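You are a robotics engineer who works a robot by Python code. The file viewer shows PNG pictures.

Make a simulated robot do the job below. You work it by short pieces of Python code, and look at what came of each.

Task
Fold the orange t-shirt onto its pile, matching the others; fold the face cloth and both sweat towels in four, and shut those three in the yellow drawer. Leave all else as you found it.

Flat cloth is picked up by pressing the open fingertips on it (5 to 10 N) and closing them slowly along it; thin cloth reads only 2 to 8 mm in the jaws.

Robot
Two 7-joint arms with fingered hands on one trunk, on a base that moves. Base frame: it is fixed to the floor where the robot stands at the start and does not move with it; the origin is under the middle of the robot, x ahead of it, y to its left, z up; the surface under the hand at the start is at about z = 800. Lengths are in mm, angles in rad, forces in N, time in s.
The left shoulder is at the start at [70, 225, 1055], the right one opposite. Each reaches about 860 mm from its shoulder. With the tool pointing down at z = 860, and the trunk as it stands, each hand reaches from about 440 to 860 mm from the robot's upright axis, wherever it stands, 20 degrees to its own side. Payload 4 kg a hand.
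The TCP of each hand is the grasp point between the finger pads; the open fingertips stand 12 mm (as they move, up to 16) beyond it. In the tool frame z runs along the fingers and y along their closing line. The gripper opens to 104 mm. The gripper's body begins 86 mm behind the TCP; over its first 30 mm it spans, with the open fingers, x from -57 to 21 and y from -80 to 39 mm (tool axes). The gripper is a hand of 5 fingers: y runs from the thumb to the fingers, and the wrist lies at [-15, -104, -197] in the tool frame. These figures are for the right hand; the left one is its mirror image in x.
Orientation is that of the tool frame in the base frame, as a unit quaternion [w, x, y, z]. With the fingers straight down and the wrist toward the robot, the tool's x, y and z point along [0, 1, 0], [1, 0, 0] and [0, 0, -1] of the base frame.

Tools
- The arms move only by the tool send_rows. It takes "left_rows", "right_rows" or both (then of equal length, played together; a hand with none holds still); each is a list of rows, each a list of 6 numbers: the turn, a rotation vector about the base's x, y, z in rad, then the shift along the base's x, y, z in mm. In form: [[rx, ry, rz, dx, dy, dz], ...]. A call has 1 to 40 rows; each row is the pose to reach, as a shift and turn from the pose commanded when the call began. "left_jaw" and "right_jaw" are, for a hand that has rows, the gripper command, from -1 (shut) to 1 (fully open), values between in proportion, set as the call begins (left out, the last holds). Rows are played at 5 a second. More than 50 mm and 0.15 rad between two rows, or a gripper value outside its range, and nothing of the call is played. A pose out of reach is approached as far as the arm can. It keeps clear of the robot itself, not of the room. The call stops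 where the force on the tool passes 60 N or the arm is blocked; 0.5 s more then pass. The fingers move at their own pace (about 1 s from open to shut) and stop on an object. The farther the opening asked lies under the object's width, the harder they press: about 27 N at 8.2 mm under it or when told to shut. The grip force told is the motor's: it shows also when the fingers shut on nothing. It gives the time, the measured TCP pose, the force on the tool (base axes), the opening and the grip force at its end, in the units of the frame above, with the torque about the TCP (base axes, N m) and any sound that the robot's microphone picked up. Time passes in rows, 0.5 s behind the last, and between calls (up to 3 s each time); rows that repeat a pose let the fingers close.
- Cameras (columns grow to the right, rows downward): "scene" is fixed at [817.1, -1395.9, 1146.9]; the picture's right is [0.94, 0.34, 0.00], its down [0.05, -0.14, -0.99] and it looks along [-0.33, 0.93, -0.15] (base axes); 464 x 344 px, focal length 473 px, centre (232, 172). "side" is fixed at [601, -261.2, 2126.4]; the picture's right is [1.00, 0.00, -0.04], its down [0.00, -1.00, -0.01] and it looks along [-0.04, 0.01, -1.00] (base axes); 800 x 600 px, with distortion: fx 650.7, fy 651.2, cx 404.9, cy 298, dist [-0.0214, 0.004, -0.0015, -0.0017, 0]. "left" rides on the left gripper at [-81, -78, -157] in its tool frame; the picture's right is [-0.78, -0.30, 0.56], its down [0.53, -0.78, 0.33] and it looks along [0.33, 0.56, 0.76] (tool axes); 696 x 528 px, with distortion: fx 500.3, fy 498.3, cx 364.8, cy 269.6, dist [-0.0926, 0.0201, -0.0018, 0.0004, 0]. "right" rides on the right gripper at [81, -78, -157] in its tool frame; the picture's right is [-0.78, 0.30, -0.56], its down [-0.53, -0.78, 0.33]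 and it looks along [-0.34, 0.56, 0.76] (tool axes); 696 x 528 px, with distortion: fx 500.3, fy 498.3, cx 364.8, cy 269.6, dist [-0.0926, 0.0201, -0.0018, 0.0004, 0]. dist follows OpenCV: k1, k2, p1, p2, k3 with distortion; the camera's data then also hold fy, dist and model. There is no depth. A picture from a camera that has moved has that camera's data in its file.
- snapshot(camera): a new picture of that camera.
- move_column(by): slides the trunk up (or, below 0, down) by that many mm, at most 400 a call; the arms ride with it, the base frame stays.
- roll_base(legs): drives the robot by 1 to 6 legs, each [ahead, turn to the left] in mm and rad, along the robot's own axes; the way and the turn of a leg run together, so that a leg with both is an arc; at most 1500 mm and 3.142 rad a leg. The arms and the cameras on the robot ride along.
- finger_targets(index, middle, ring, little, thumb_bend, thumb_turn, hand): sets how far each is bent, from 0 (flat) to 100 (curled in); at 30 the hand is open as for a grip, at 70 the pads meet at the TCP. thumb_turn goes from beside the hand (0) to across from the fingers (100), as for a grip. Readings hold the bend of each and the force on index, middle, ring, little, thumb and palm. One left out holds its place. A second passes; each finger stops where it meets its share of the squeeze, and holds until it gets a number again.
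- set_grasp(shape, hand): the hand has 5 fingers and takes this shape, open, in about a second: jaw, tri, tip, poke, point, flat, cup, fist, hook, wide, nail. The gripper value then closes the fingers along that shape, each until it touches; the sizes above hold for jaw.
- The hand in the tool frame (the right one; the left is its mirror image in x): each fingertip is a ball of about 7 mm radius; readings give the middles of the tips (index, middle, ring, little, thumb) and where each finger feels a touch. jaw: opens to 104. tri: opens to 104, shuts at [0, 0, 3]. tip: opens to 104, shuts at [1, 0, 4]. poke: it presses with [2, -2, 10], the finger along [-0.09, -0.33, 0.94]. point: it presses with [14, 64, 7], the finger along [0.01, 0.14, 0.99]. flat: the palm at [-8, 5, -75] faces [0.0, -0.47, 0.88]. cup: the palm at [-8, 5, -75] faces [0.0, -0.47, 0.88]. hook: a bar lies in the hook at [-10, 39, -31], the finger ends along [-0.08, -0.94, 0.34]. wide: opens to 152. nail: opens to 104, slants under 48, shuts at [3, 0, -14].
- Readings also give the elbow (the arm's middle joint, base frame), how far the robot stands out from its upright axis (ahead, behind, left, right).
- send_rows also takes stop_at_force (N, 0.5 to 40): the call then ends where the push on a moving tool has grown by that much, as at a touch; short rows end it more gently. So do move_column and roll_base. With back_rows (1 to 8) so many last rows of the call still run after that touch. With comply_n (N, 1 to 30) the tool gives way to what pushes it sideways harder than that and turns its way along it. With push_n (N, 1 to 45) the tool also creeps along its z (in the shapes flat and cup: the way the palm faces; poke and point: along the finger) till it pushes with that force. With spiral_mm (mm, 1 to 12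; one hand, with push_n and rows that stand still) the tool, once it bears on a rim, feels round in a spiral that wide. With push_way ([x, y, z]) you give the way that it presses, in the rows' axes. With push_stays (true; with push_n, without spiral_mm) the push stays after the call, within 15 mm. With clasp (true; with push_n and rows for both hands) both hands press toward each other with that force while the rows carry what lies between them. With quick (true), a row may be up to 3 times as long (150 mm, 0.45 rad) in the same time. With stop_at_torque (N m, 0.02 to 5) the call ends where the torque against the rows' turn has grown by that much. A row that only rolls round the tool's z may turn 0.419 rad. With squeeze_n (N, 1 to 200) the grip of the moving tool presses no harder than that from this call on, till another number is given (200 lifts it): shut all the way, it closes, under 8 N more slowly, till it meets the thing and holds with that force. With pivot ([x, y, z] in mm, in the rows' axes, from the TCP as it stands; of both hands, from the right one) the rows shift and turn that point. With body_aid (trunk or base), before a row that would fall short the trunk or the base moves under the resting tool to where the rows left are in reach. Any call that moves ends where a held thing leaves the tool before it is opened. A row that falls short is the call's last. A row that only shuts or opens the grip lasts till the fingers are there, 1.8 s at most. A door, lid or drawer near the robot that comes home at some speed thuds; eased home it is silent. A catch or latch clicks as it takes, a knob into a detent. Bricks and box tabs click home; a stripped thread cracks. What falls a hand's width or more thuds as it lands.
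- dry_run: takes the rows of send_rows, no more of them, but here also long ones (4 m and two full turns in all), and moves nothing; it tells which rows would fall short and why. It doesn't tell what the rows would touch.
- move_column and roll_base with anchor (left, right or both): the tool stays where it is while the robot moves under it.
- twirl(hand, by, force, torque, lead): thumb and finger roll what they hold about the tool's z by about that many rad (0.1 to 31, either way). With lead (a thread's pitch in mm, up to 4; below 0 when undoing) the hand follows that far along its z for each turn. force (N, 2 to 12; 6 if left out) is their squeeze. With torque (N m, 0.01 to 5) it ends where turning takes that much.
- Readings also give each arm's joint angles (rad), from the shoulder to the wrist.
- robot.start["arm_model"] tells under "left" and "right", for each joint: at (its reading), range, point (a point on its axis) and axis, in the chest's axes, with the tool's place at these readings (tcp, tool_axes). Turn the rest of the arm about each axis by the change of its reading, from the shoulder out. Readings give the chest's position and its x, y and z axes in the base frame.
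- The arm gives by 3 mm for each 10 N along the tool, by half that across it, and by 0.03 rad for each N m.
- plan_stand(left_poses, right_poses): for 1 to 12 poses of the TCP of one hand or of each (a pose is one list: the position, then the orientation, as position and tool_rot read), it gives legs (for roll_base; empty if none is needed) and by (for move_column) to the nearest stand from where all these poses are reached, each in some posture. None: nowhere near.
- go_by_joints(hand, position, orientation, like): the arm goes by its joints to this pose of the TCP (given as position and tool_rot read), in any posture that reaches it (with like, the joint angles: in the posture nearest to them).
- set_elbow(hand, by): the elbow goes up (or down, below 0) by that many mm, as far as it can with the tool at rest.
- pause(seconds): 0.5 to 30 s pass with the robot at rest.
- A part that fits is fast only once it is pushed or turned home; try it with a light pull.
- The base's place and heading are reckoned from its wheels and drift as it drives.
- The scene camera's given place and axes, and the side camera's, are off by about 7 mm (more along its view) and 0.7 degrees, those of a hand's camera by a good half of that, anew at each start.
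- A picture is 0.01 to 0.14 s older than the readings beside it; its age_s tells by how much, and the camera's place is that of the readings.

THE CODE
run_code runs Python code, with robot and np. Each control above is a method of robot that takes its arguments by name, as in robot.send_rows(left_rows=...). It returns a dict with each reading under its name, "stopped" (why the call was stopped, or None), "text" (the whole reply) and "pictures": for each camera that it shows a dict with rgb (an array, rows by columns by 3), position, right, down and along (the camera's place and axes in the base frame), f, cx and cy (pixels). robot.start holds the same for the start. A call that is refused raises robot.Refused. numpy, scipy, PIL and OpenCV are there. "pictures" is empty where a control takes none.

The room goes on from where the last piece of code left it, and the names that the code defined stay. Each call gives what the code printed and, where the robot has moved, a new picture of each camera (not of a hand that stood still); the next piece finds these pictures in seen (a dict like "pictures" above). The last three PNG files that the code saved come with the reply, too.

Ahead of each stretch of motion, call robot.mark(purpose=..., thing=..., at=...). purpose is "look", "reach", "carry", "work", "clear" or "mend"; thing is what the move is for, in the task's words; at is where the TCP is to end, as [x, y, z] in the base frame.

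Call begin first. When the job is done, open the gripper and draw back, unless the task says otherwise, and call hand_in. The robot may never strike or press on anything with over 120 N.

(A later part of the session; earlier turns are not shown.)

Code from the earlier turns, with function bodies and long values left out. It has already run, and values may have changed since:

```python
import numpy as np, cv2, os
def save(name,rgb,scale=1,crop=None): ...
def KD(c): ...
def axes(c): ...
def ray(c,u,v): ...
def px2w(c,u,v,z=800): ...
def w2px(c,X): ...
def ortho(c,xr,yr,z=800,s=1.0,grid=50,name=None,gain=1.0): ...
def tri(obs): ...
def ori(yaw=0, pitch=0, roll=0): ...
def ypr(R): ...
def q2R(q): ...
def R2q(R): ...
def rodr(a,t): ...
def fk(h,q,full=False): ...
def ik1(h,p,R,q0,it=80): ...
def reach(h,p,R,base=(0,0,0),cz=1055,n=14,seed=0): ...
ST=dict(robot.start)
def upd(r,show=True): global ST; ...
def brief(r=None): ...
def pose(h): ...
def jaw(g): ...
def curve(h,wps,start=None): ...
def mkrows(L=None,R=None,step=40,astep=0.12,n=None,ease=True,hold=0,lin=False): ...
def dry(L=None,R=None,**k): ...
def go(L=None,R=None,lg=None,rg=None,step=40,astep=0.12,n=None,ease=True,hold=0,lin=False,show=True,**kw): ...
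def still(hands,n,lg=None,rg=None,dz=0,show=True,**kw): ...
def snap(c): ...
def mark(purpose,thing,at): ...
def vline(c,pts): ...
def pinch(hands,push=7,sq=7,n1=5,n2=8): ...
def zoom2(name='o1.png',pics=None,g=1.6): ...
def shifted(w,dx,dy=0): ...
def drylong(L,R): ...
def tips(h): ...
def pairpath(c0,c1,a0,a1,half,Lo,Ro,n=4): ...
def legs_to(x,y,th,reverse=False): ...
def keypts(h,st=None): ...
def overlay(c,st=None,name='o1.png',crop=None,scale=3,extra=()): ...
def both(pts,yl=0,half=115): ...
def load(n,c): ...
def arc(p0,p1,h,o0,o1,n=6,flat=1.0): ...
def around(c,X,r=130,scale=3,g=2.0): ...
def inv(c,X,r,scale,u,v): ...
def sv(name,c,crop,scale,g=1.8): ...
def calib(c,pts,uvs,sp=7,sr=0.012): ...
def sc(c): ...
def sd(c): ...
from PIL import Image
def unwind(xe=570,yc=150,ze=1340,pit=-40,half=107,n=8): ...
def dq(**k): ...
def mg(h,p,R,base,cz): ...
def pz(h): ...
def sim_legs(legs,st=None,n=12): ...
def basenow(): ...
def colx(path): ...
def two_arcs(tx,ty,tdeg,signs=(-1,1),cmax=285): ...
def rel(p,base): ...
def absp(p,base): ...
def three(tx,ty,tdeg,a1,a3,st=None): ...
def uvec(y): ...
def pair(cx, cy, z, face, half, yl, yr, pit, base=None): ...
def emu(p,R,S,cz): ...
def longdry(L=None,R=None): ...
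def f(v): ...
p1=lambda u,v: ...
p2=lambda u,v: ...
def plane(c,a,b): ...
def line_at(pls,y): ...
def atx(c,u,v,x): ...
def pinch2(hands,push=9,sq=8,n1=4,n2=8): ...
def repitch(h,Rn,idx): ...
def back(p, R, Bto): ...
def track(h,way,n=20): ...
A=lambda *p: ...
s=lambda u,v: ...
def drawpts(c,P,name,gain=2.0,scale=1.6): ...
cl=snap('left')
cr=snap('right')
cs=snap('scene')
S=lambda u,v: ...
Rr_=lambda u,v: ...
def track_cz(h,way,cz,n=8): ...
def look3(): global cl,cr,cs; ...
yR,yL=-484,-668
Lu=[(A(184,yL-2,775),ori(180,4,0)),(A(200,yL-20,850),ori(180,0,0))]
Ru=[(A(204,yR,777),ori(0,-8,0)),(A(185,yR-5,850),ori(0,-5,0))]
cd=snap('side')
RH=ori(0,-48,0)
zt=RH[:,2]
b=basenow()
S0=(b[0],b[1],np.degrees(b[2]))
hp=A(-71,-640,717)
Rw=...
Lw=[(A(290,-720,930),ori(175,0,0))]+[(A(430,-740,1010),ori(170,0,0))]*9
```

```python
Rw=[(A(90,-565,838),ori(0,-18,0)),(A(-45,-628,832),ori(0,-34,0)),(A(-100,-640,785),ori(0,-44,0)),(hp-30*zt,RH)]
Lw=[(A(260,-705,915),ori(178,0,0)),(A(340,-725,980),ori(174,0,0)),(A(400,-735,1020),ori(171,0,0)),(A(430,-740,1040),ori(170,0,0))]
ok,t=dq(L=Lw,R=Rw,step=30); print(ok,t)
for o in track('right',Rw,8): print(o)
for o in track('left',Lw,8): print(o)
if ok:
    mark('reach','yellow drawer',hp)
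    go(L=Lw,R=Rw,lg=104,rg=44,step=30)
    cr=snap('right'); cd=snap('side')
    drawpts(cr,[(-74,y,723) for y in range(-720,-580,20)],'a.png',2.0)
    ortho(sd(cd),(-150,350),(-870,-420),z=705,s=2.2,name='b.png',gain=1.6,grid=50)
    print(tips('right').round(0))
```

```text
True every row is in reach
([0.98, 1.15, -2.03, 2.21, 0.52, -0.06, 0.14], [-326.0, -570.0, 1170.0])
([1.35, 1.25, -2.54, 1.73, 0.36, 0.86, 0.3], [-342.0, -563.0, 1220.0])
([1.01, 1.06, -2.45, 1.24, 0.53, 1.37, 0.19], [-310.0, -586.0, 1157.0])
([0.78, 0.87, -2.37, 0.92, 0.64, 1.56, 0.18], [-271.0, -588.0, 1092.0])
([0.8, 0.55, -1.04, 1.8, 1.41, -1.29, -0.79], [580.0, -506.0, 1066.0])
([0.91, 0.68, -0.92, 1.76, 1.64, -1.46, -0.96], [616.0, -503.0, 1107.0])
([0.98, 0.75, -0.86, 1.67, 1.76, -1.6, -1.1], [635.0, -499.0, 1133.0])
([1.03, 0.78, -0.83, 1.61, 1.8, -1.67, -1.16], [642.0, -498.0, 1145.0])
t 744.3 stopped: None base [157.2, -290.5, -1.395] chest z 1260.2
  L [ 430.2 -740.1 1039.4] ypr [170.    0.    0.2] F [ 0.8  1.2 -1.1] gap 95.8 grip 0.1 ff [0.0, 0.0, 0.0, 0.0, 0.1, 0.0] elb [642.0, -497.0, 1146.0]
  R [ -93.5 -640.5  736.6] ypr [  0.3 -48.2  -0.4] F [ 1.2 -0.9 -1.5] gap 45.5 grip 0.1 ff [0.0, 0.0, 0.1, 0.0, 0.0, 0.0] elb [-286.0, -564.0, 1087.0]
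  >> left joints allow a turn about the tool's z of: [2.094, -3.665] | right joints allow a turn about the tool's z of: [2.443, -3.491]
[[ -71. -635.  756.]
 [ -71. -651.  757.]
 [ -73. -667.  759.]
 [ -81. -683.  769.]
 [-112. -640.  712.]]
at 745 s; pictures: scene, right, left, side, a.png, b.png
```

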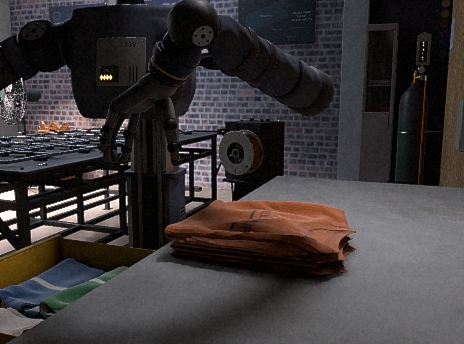

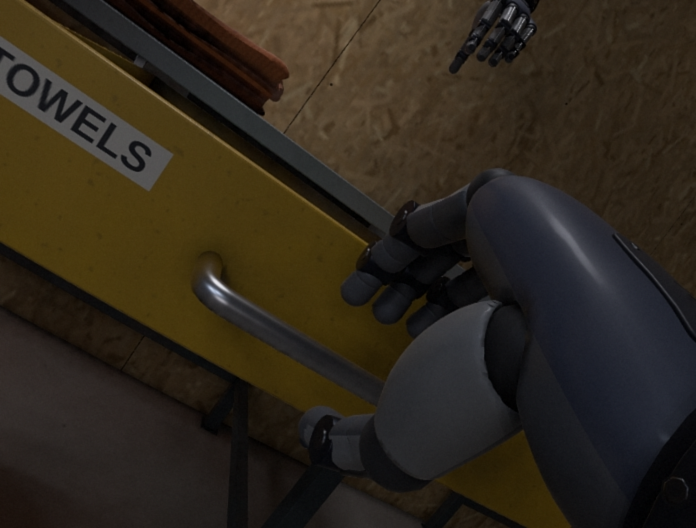

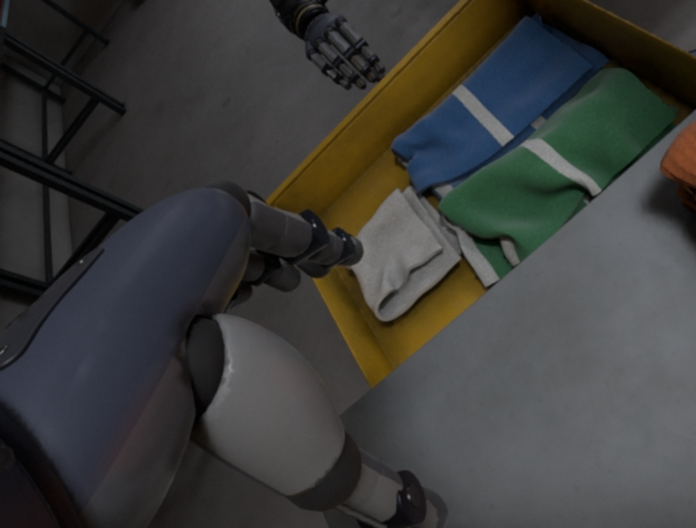

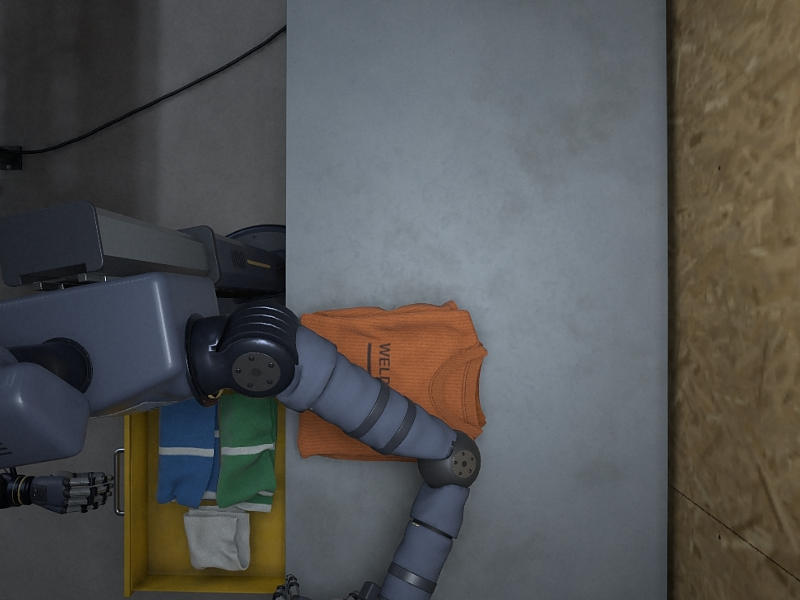

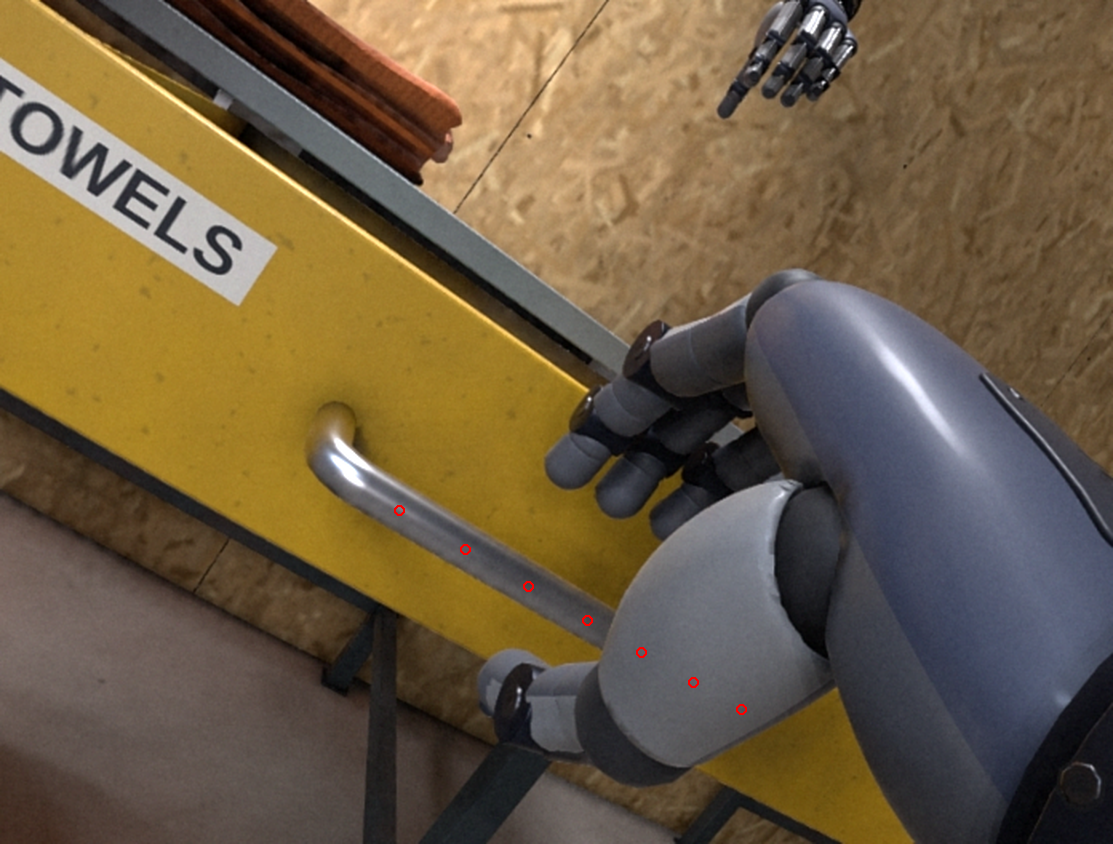

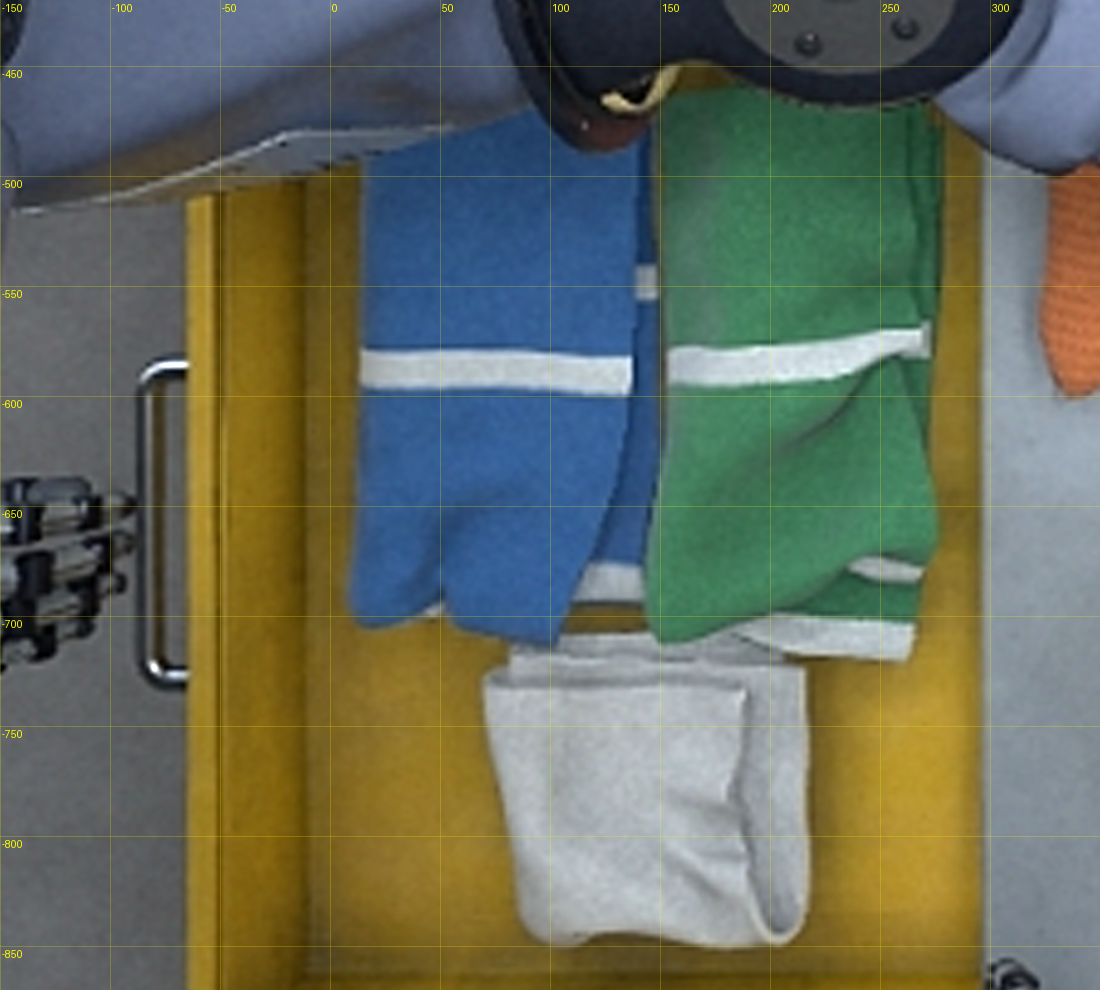

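```python
go(R=[(hp,RH)],step=12,show=False)
still(['right'],3,rg=0,squeeze_n=25)
p0=pose('right')[0]
mark('work','yellow drawer',(287,-641,720))
tgt=A(268,-641,719.7)
ok,t=dq(R=[(tgt,RH)],step=22); print(ok,t)
if ok and ST['right_finger_gap']>4:
    go(R=[(tgt,RH)],step=22,comply_n=8)
```

```text
t 751.0 stopped: None base [157.2, -290.5, -1.395] chest z 1259.6
  L [ 430.  -740.3 1039.2] ypr [170.2   0.1   0.2] F [ 1.5  1.4 -0.6] gap 95.8 grip 0.1 ff [0.0, 0.0, 0.1, 0.0, 0.1, 0.0] elb [642.0, -497.0, 1145.0]
  R [ -69.6 -640.   715.6] ypr [  0.2 -47.9  -0.3] F [ 4.8 -2.  -1.5] gap 4.2 grip 24.8 ff [11.3, 4.4, 2.2, 6.1, 21.0, 0.0] elb [-268.0, -569.0, 1069.0]
  >> right joints allow a turn about the tool's z of: [2.443, -2.793]
True every row is in reach
t 755.5 stopped: None base [157.2, -290.5, -1.395] chest z 1259.6
  L [ 429.8 -740.6 1039.1] ypr [170.2   0.1   0.1] F [ 0.2  2.9 -1.2] gap 95.8 grip 0.1 ff [0.0, 0.0, 0.1, 0.0, 0.0, 0.0] elb [642.0, -497.0, 1145.0]
  R [ 266.6 -640.5  714.3] ypr [  0.  -46.8   0. ] F [-1.9  0.4 -7.3] gap 3.2 grip 25.3 ff [8.7, 1.8, 0.9, 4.1, 23.5, 0.0] elb [-142.0, -603.0, 1011.0]
  >> right joints allow a turn about the tool's z of: [1.047, -2.618]
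at 756 s; pictures: scene, right, side
```

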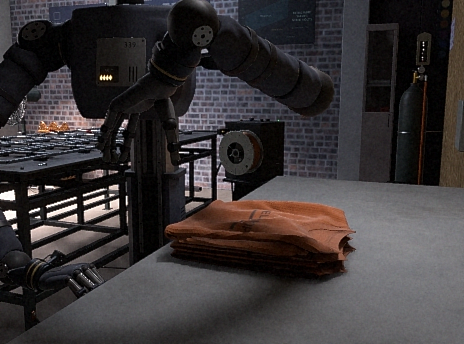

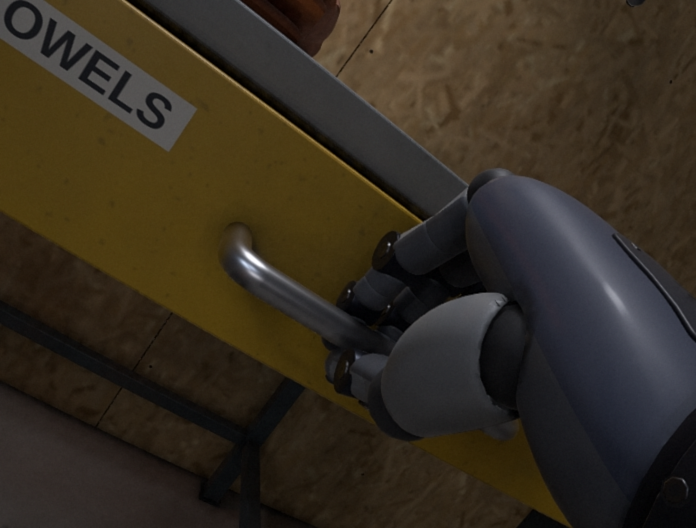

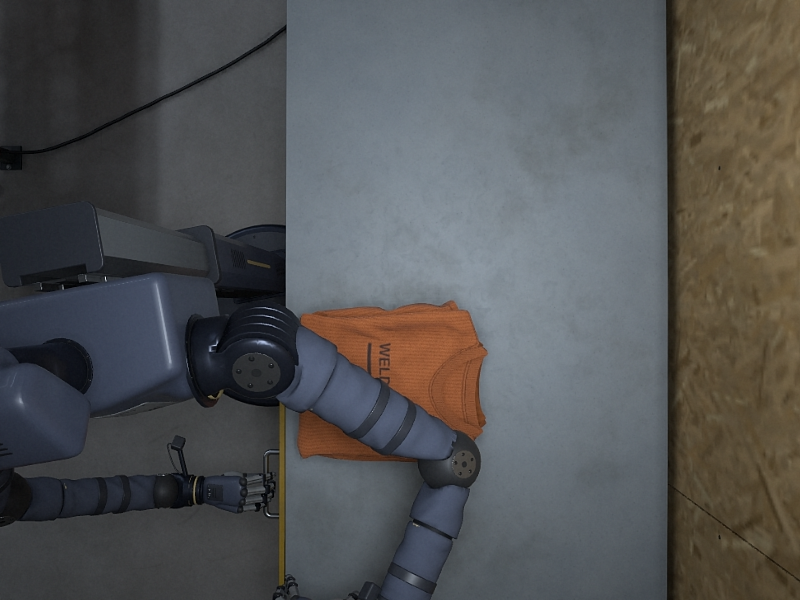

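```python
rows=[[0,0,0,3.0*(i+1),0,-min(i+1,2)*1.0] for i in range(12)]
r=robot.send_rows(right_rows=rows,stop_at_force=10); upd(r)
print(r['text'][-600:])
```

```text
t 760.8 stopped: stopped in row 12 (right hand): the force on the tool changed by as much as was asked; the commanded pose now lies on the row's line, as far along as the tool got base [157.2, -290.5, -1.395] chest z 1259.7
  L [ 429.8 -740.3 1039.5] ypr [170.2   0.1   0.2] F [ 0.5  2.5 -0.8] gap 95.8 grip 0.0 ff [0.0, 0.0, 0.0, 0.0, 0.1, 0.0] elb [642.0, -497.0, 1145.0]
  R [ 298.3 -641.9  710.1] ypr [ -0.2 -47.1   0.2] F [-3.2  1.7 -0.6] gap 3.2 grip 25.3 ff [0.1, 0.0, 0.1, 2.7, 20.3, 0.0] elb [-114.0, -601.0, 1002.0]
  >> right joints allow a turn about the tool's z of: [1.047, -3.84] | heard: thud | stopped in row 12 (right hand): the force on the tool changed by as much as was asked; the commanded pose now lies on the row's line, as far along as the tool got
nt angles: [0.642, 0.34, -1.836, 1.072, 0.531, 0.73, 0.208]
right_elbow: [-114.0, -601.0, 1002.0]
right joints allow a turn about the tool's z of: [1.047, -3.84]
trunk travel left (down, up): [-755.0, 185.0]
robot x, y, heading: [157.2, -290.5, -1.395]
stands out: [600.0, 270.0, 530.0, 390.0]
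chest position: [152.1, -293.4, 1259.7]
chest axes: [[0.1788, -0.9839, -0.0006], [0.9839, 0.1788, 0.0003], [-0.0002, -0.0006, 1.0]]
heard: thud
stopped in row 12 (right hand): the force on the tool changed by as much as was asked; the commanded pose now lies on the row's line, as far along as the tool got
at 761 s; pictures: scene, right, side
```

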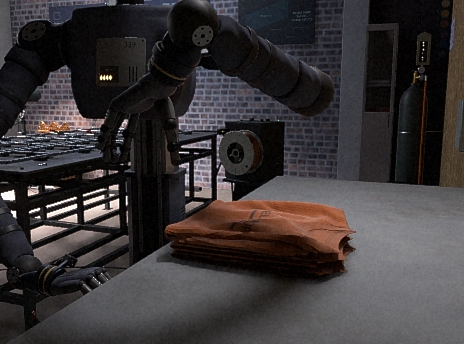

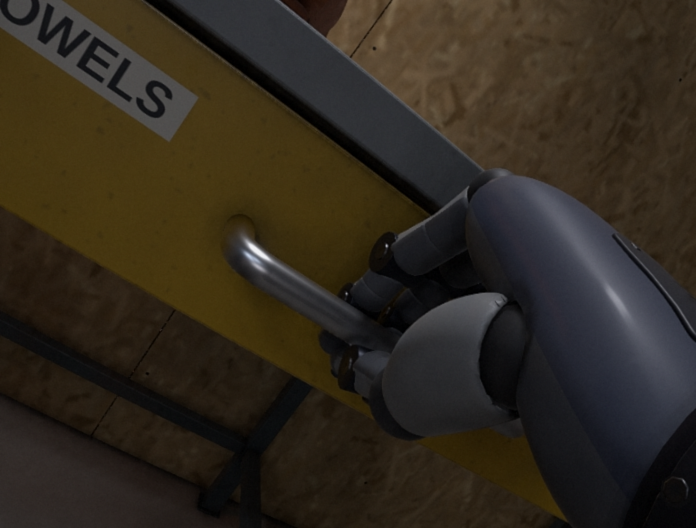

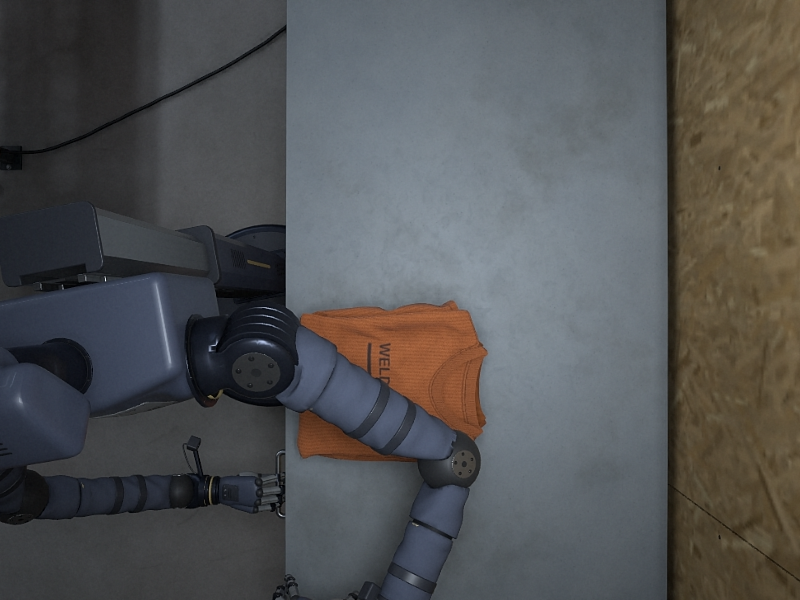

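```python
c0=robot.start['pictures']['side']; cd=snap('side')
im=np.concatenate([c0['rgb'][435:535,255:305],cd['rgb'][435:535,255:305]],1)
Image.fromarray(np.clip(im*1.6,0,255).astype(np.uint8)).resize((1000,1000),Image.BICUBIC).save('a.png')
pr,Rr=pose('right'); z_=Rr[:,2]
end=A(130,-645,860)
mark('clear','yellow drawer',end)
still(['right'],2,rg=28)
go(R=[(pr-45*z_,Rr)],step=12,show=False)
Rw=[(pr-100*z_,ori(0,-44,0)),(end,ori(0,-30,0))]
print(dq(R=Rw,step=28))
go(R=Rw,rg=104,step=28)
cd=snap('side')
im=np.concatenate([c0['rgb'][435:535,255:305],cd['rgb'][435:535,255:305]],1)
Image.fromarray(np.clip(im*1.6,0,255).astype(np.uint8)).resize((1000,1000),Image.BICUBIC).save('b.png')
```

```text
t 764.6 stopped: None base [157.2, -290.5, -1.395] chest z 1259.7
  L [ 430.1 -739.9 1039.4] ypr [170.2   0.1   0.2] F [ 0.   1.3 -0.5] gap 95.8 grip 0.0 ff [0.0, 0.1, 0.1, 0.0, 0.0, 0.0] elb [642.0, -497.0, 1145.0]
  R [ 298.7 -642.   710.1] ypr [ -0.2 -47.1   0.2] F [-0.4  0.7  0.5] gap 28.0 grip 0.0 ff [0.1, 0.0, 0.0, 0.1, 0.1, 0.0] elb [-113.0, -602.0, 1002.0]
  >> right joints allow a turn about the tool's z of: [1.047, -3.84]
(True, 'every row is in reach')
t 768.7 stopped: None base [157.2, -290.5, -1.395] chest z 1259.6
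  L [ 429.9 -739.9 1039.6] ypr [170.2   0.1   0.2] F [ 1.8  0.2 -2.9] gap 95.8 grip 0.2 ff [0.0, 0.0, 0.0, 0.0, 0.0, 0.0] elb [642.0, -497.0, 1145.0]
  R [ 130.9 -644.2  860.3] ypr [ -0.4 -29.8   0.1] F [0.5 0.3 0.3] gap 97.5 grip 0.0 ff [0.1, 0.0, 0.0, 0.1, 0.0, 0.1] elb [-297.0, -612.0, 1173.0]
  >> right joints allow a turn about the tool's z of: [0.349, -4.189]
at 769 s; pictures: scene, right, side, a.png, b.png
```

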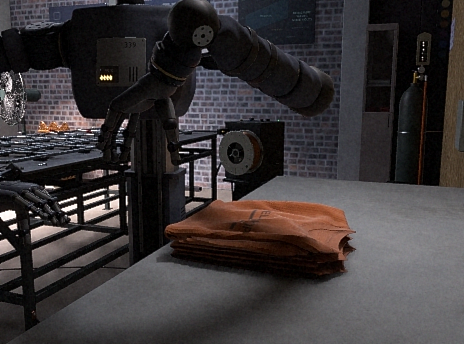

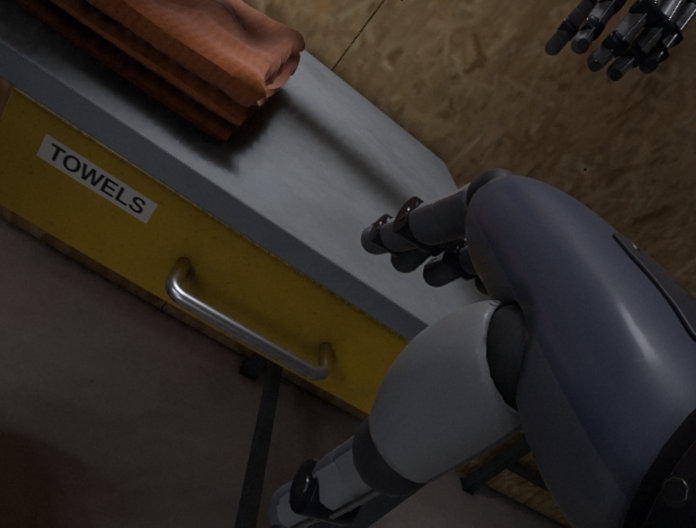

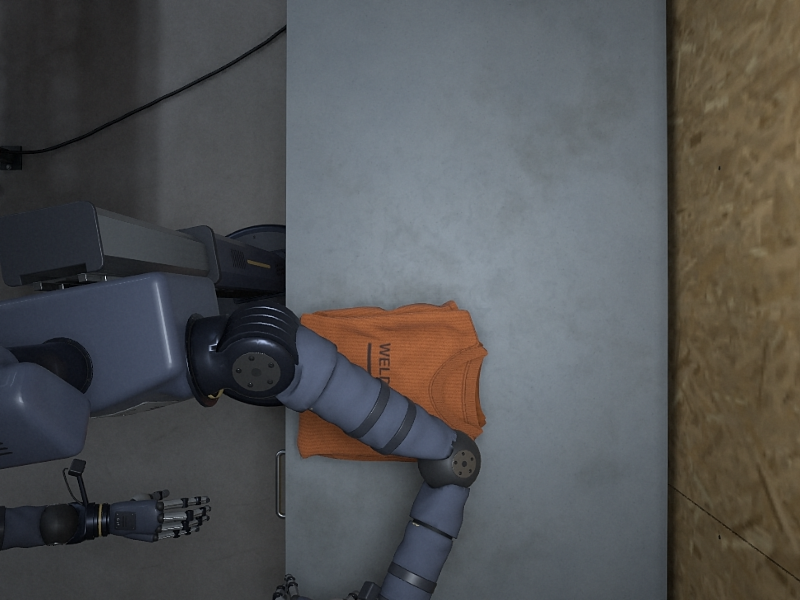

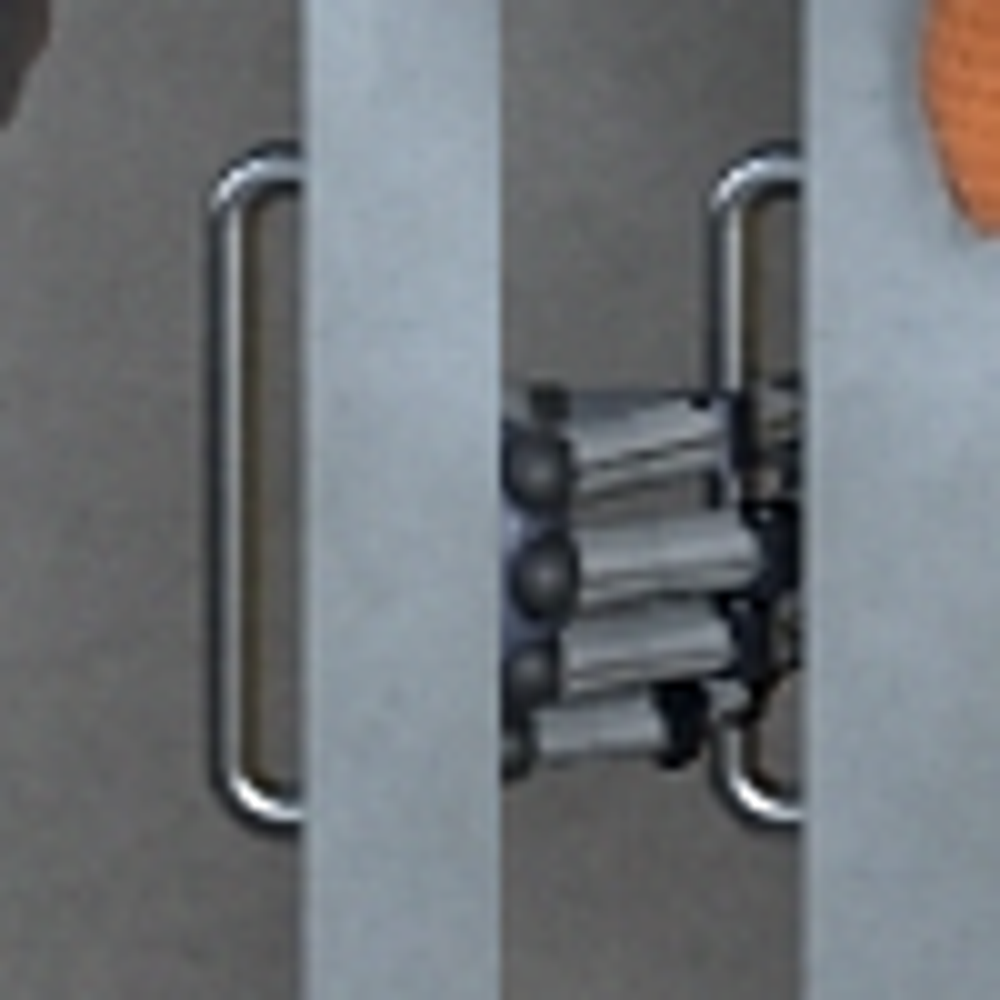

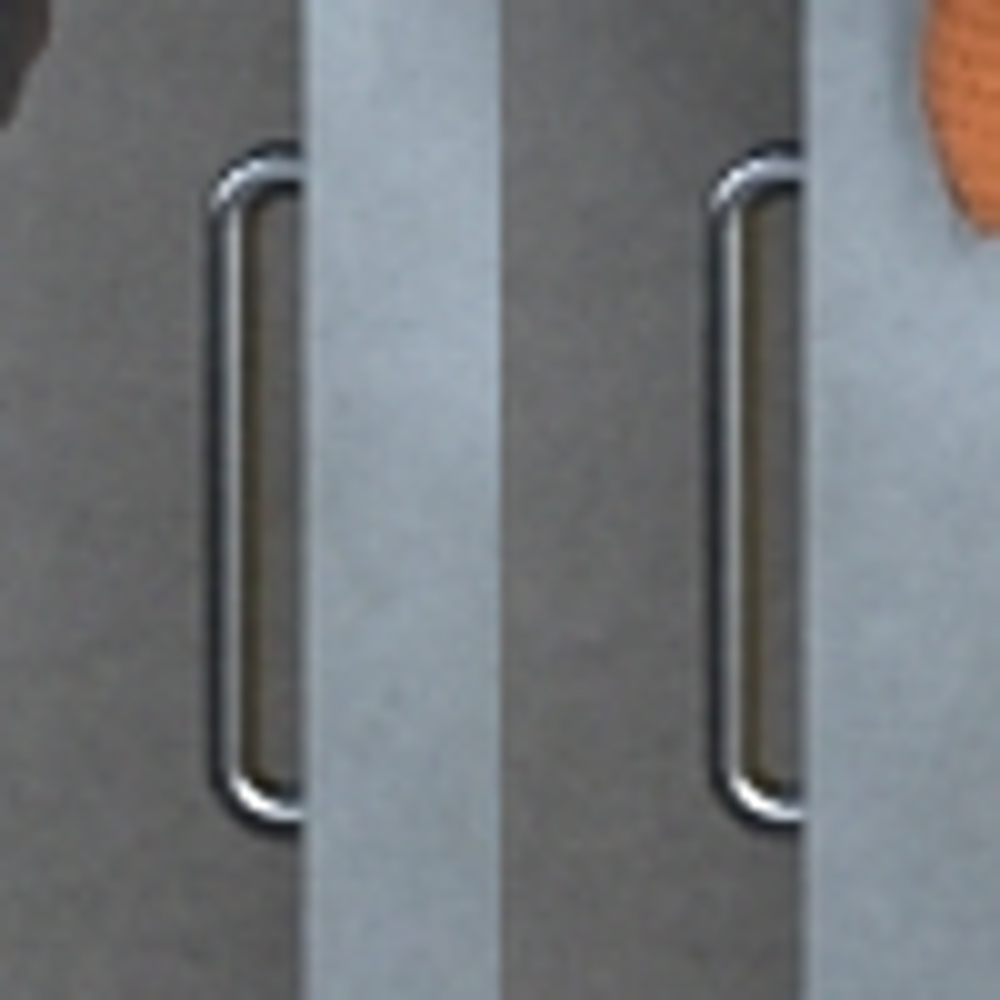

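```python
cd=snap('side'); cs=snap('scene'); cr=snap('right')
Image.fromarray(np.clip(np.concatenate([c0['rgb'],cd['rgb']],1)*1.3,0,255).astype(np.uint8)).save('a.png')
s0=robot.start['pictures']['scene']
Image.fromarray(np.clip(np.concatenate([s0['rgb'],cs['rgb']],1)*1.9,0,255).astype(np.uint8)).resize((1856,688),Image.LANCZOS).save('b.png')
sv('c.png',cr,(0,0,696,528),1.6,2.2)
```

```text
at 771 s; pictures: a.png, b.png, c.png
```

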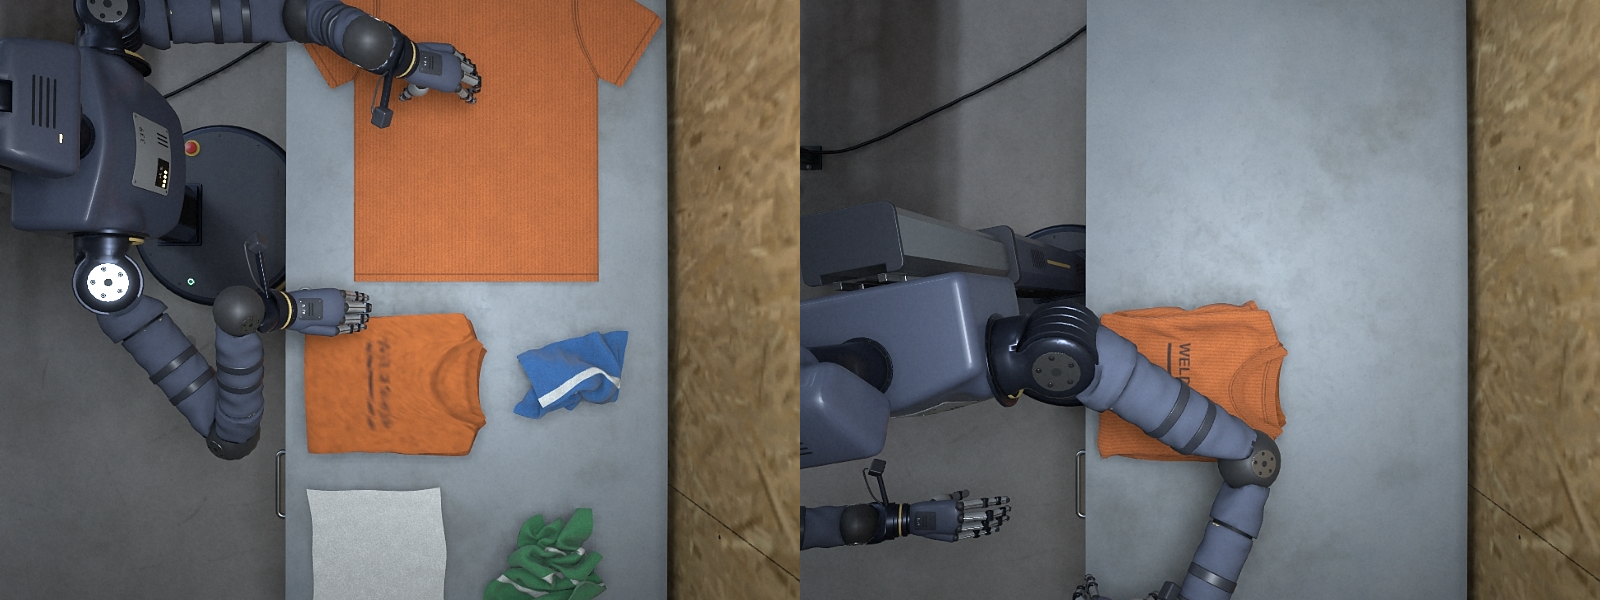

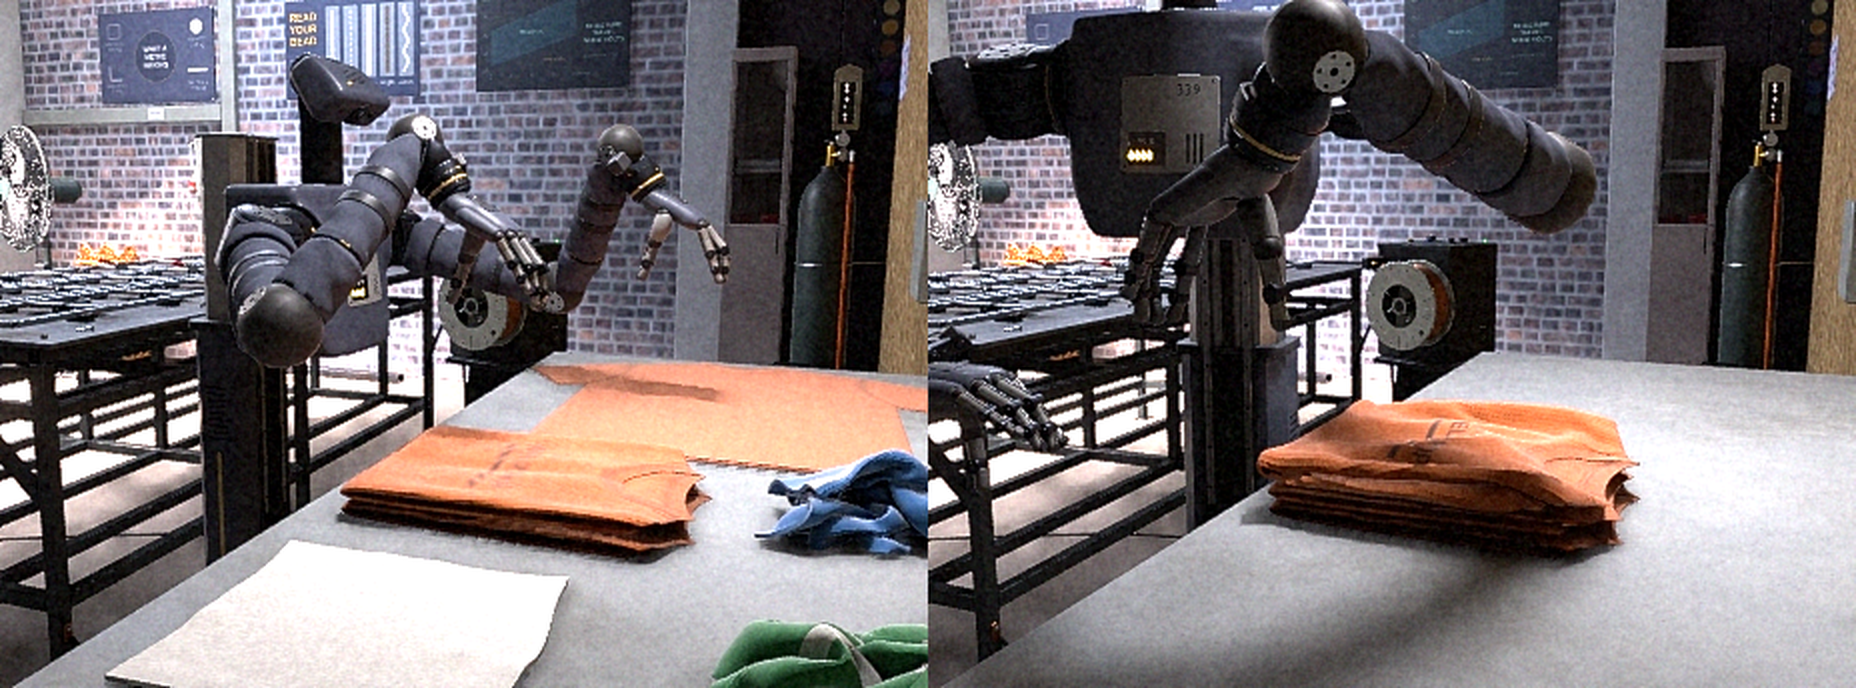

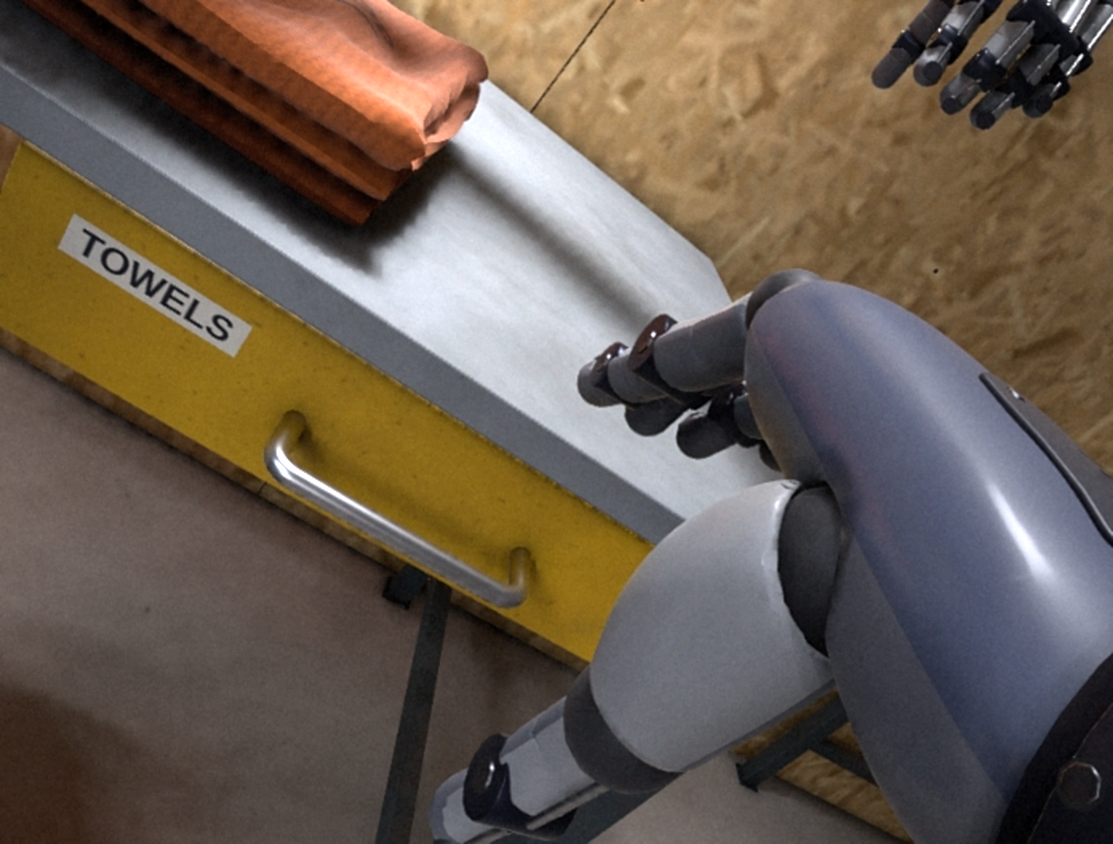

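Request:
hand_in()

```text
Handed in.
```

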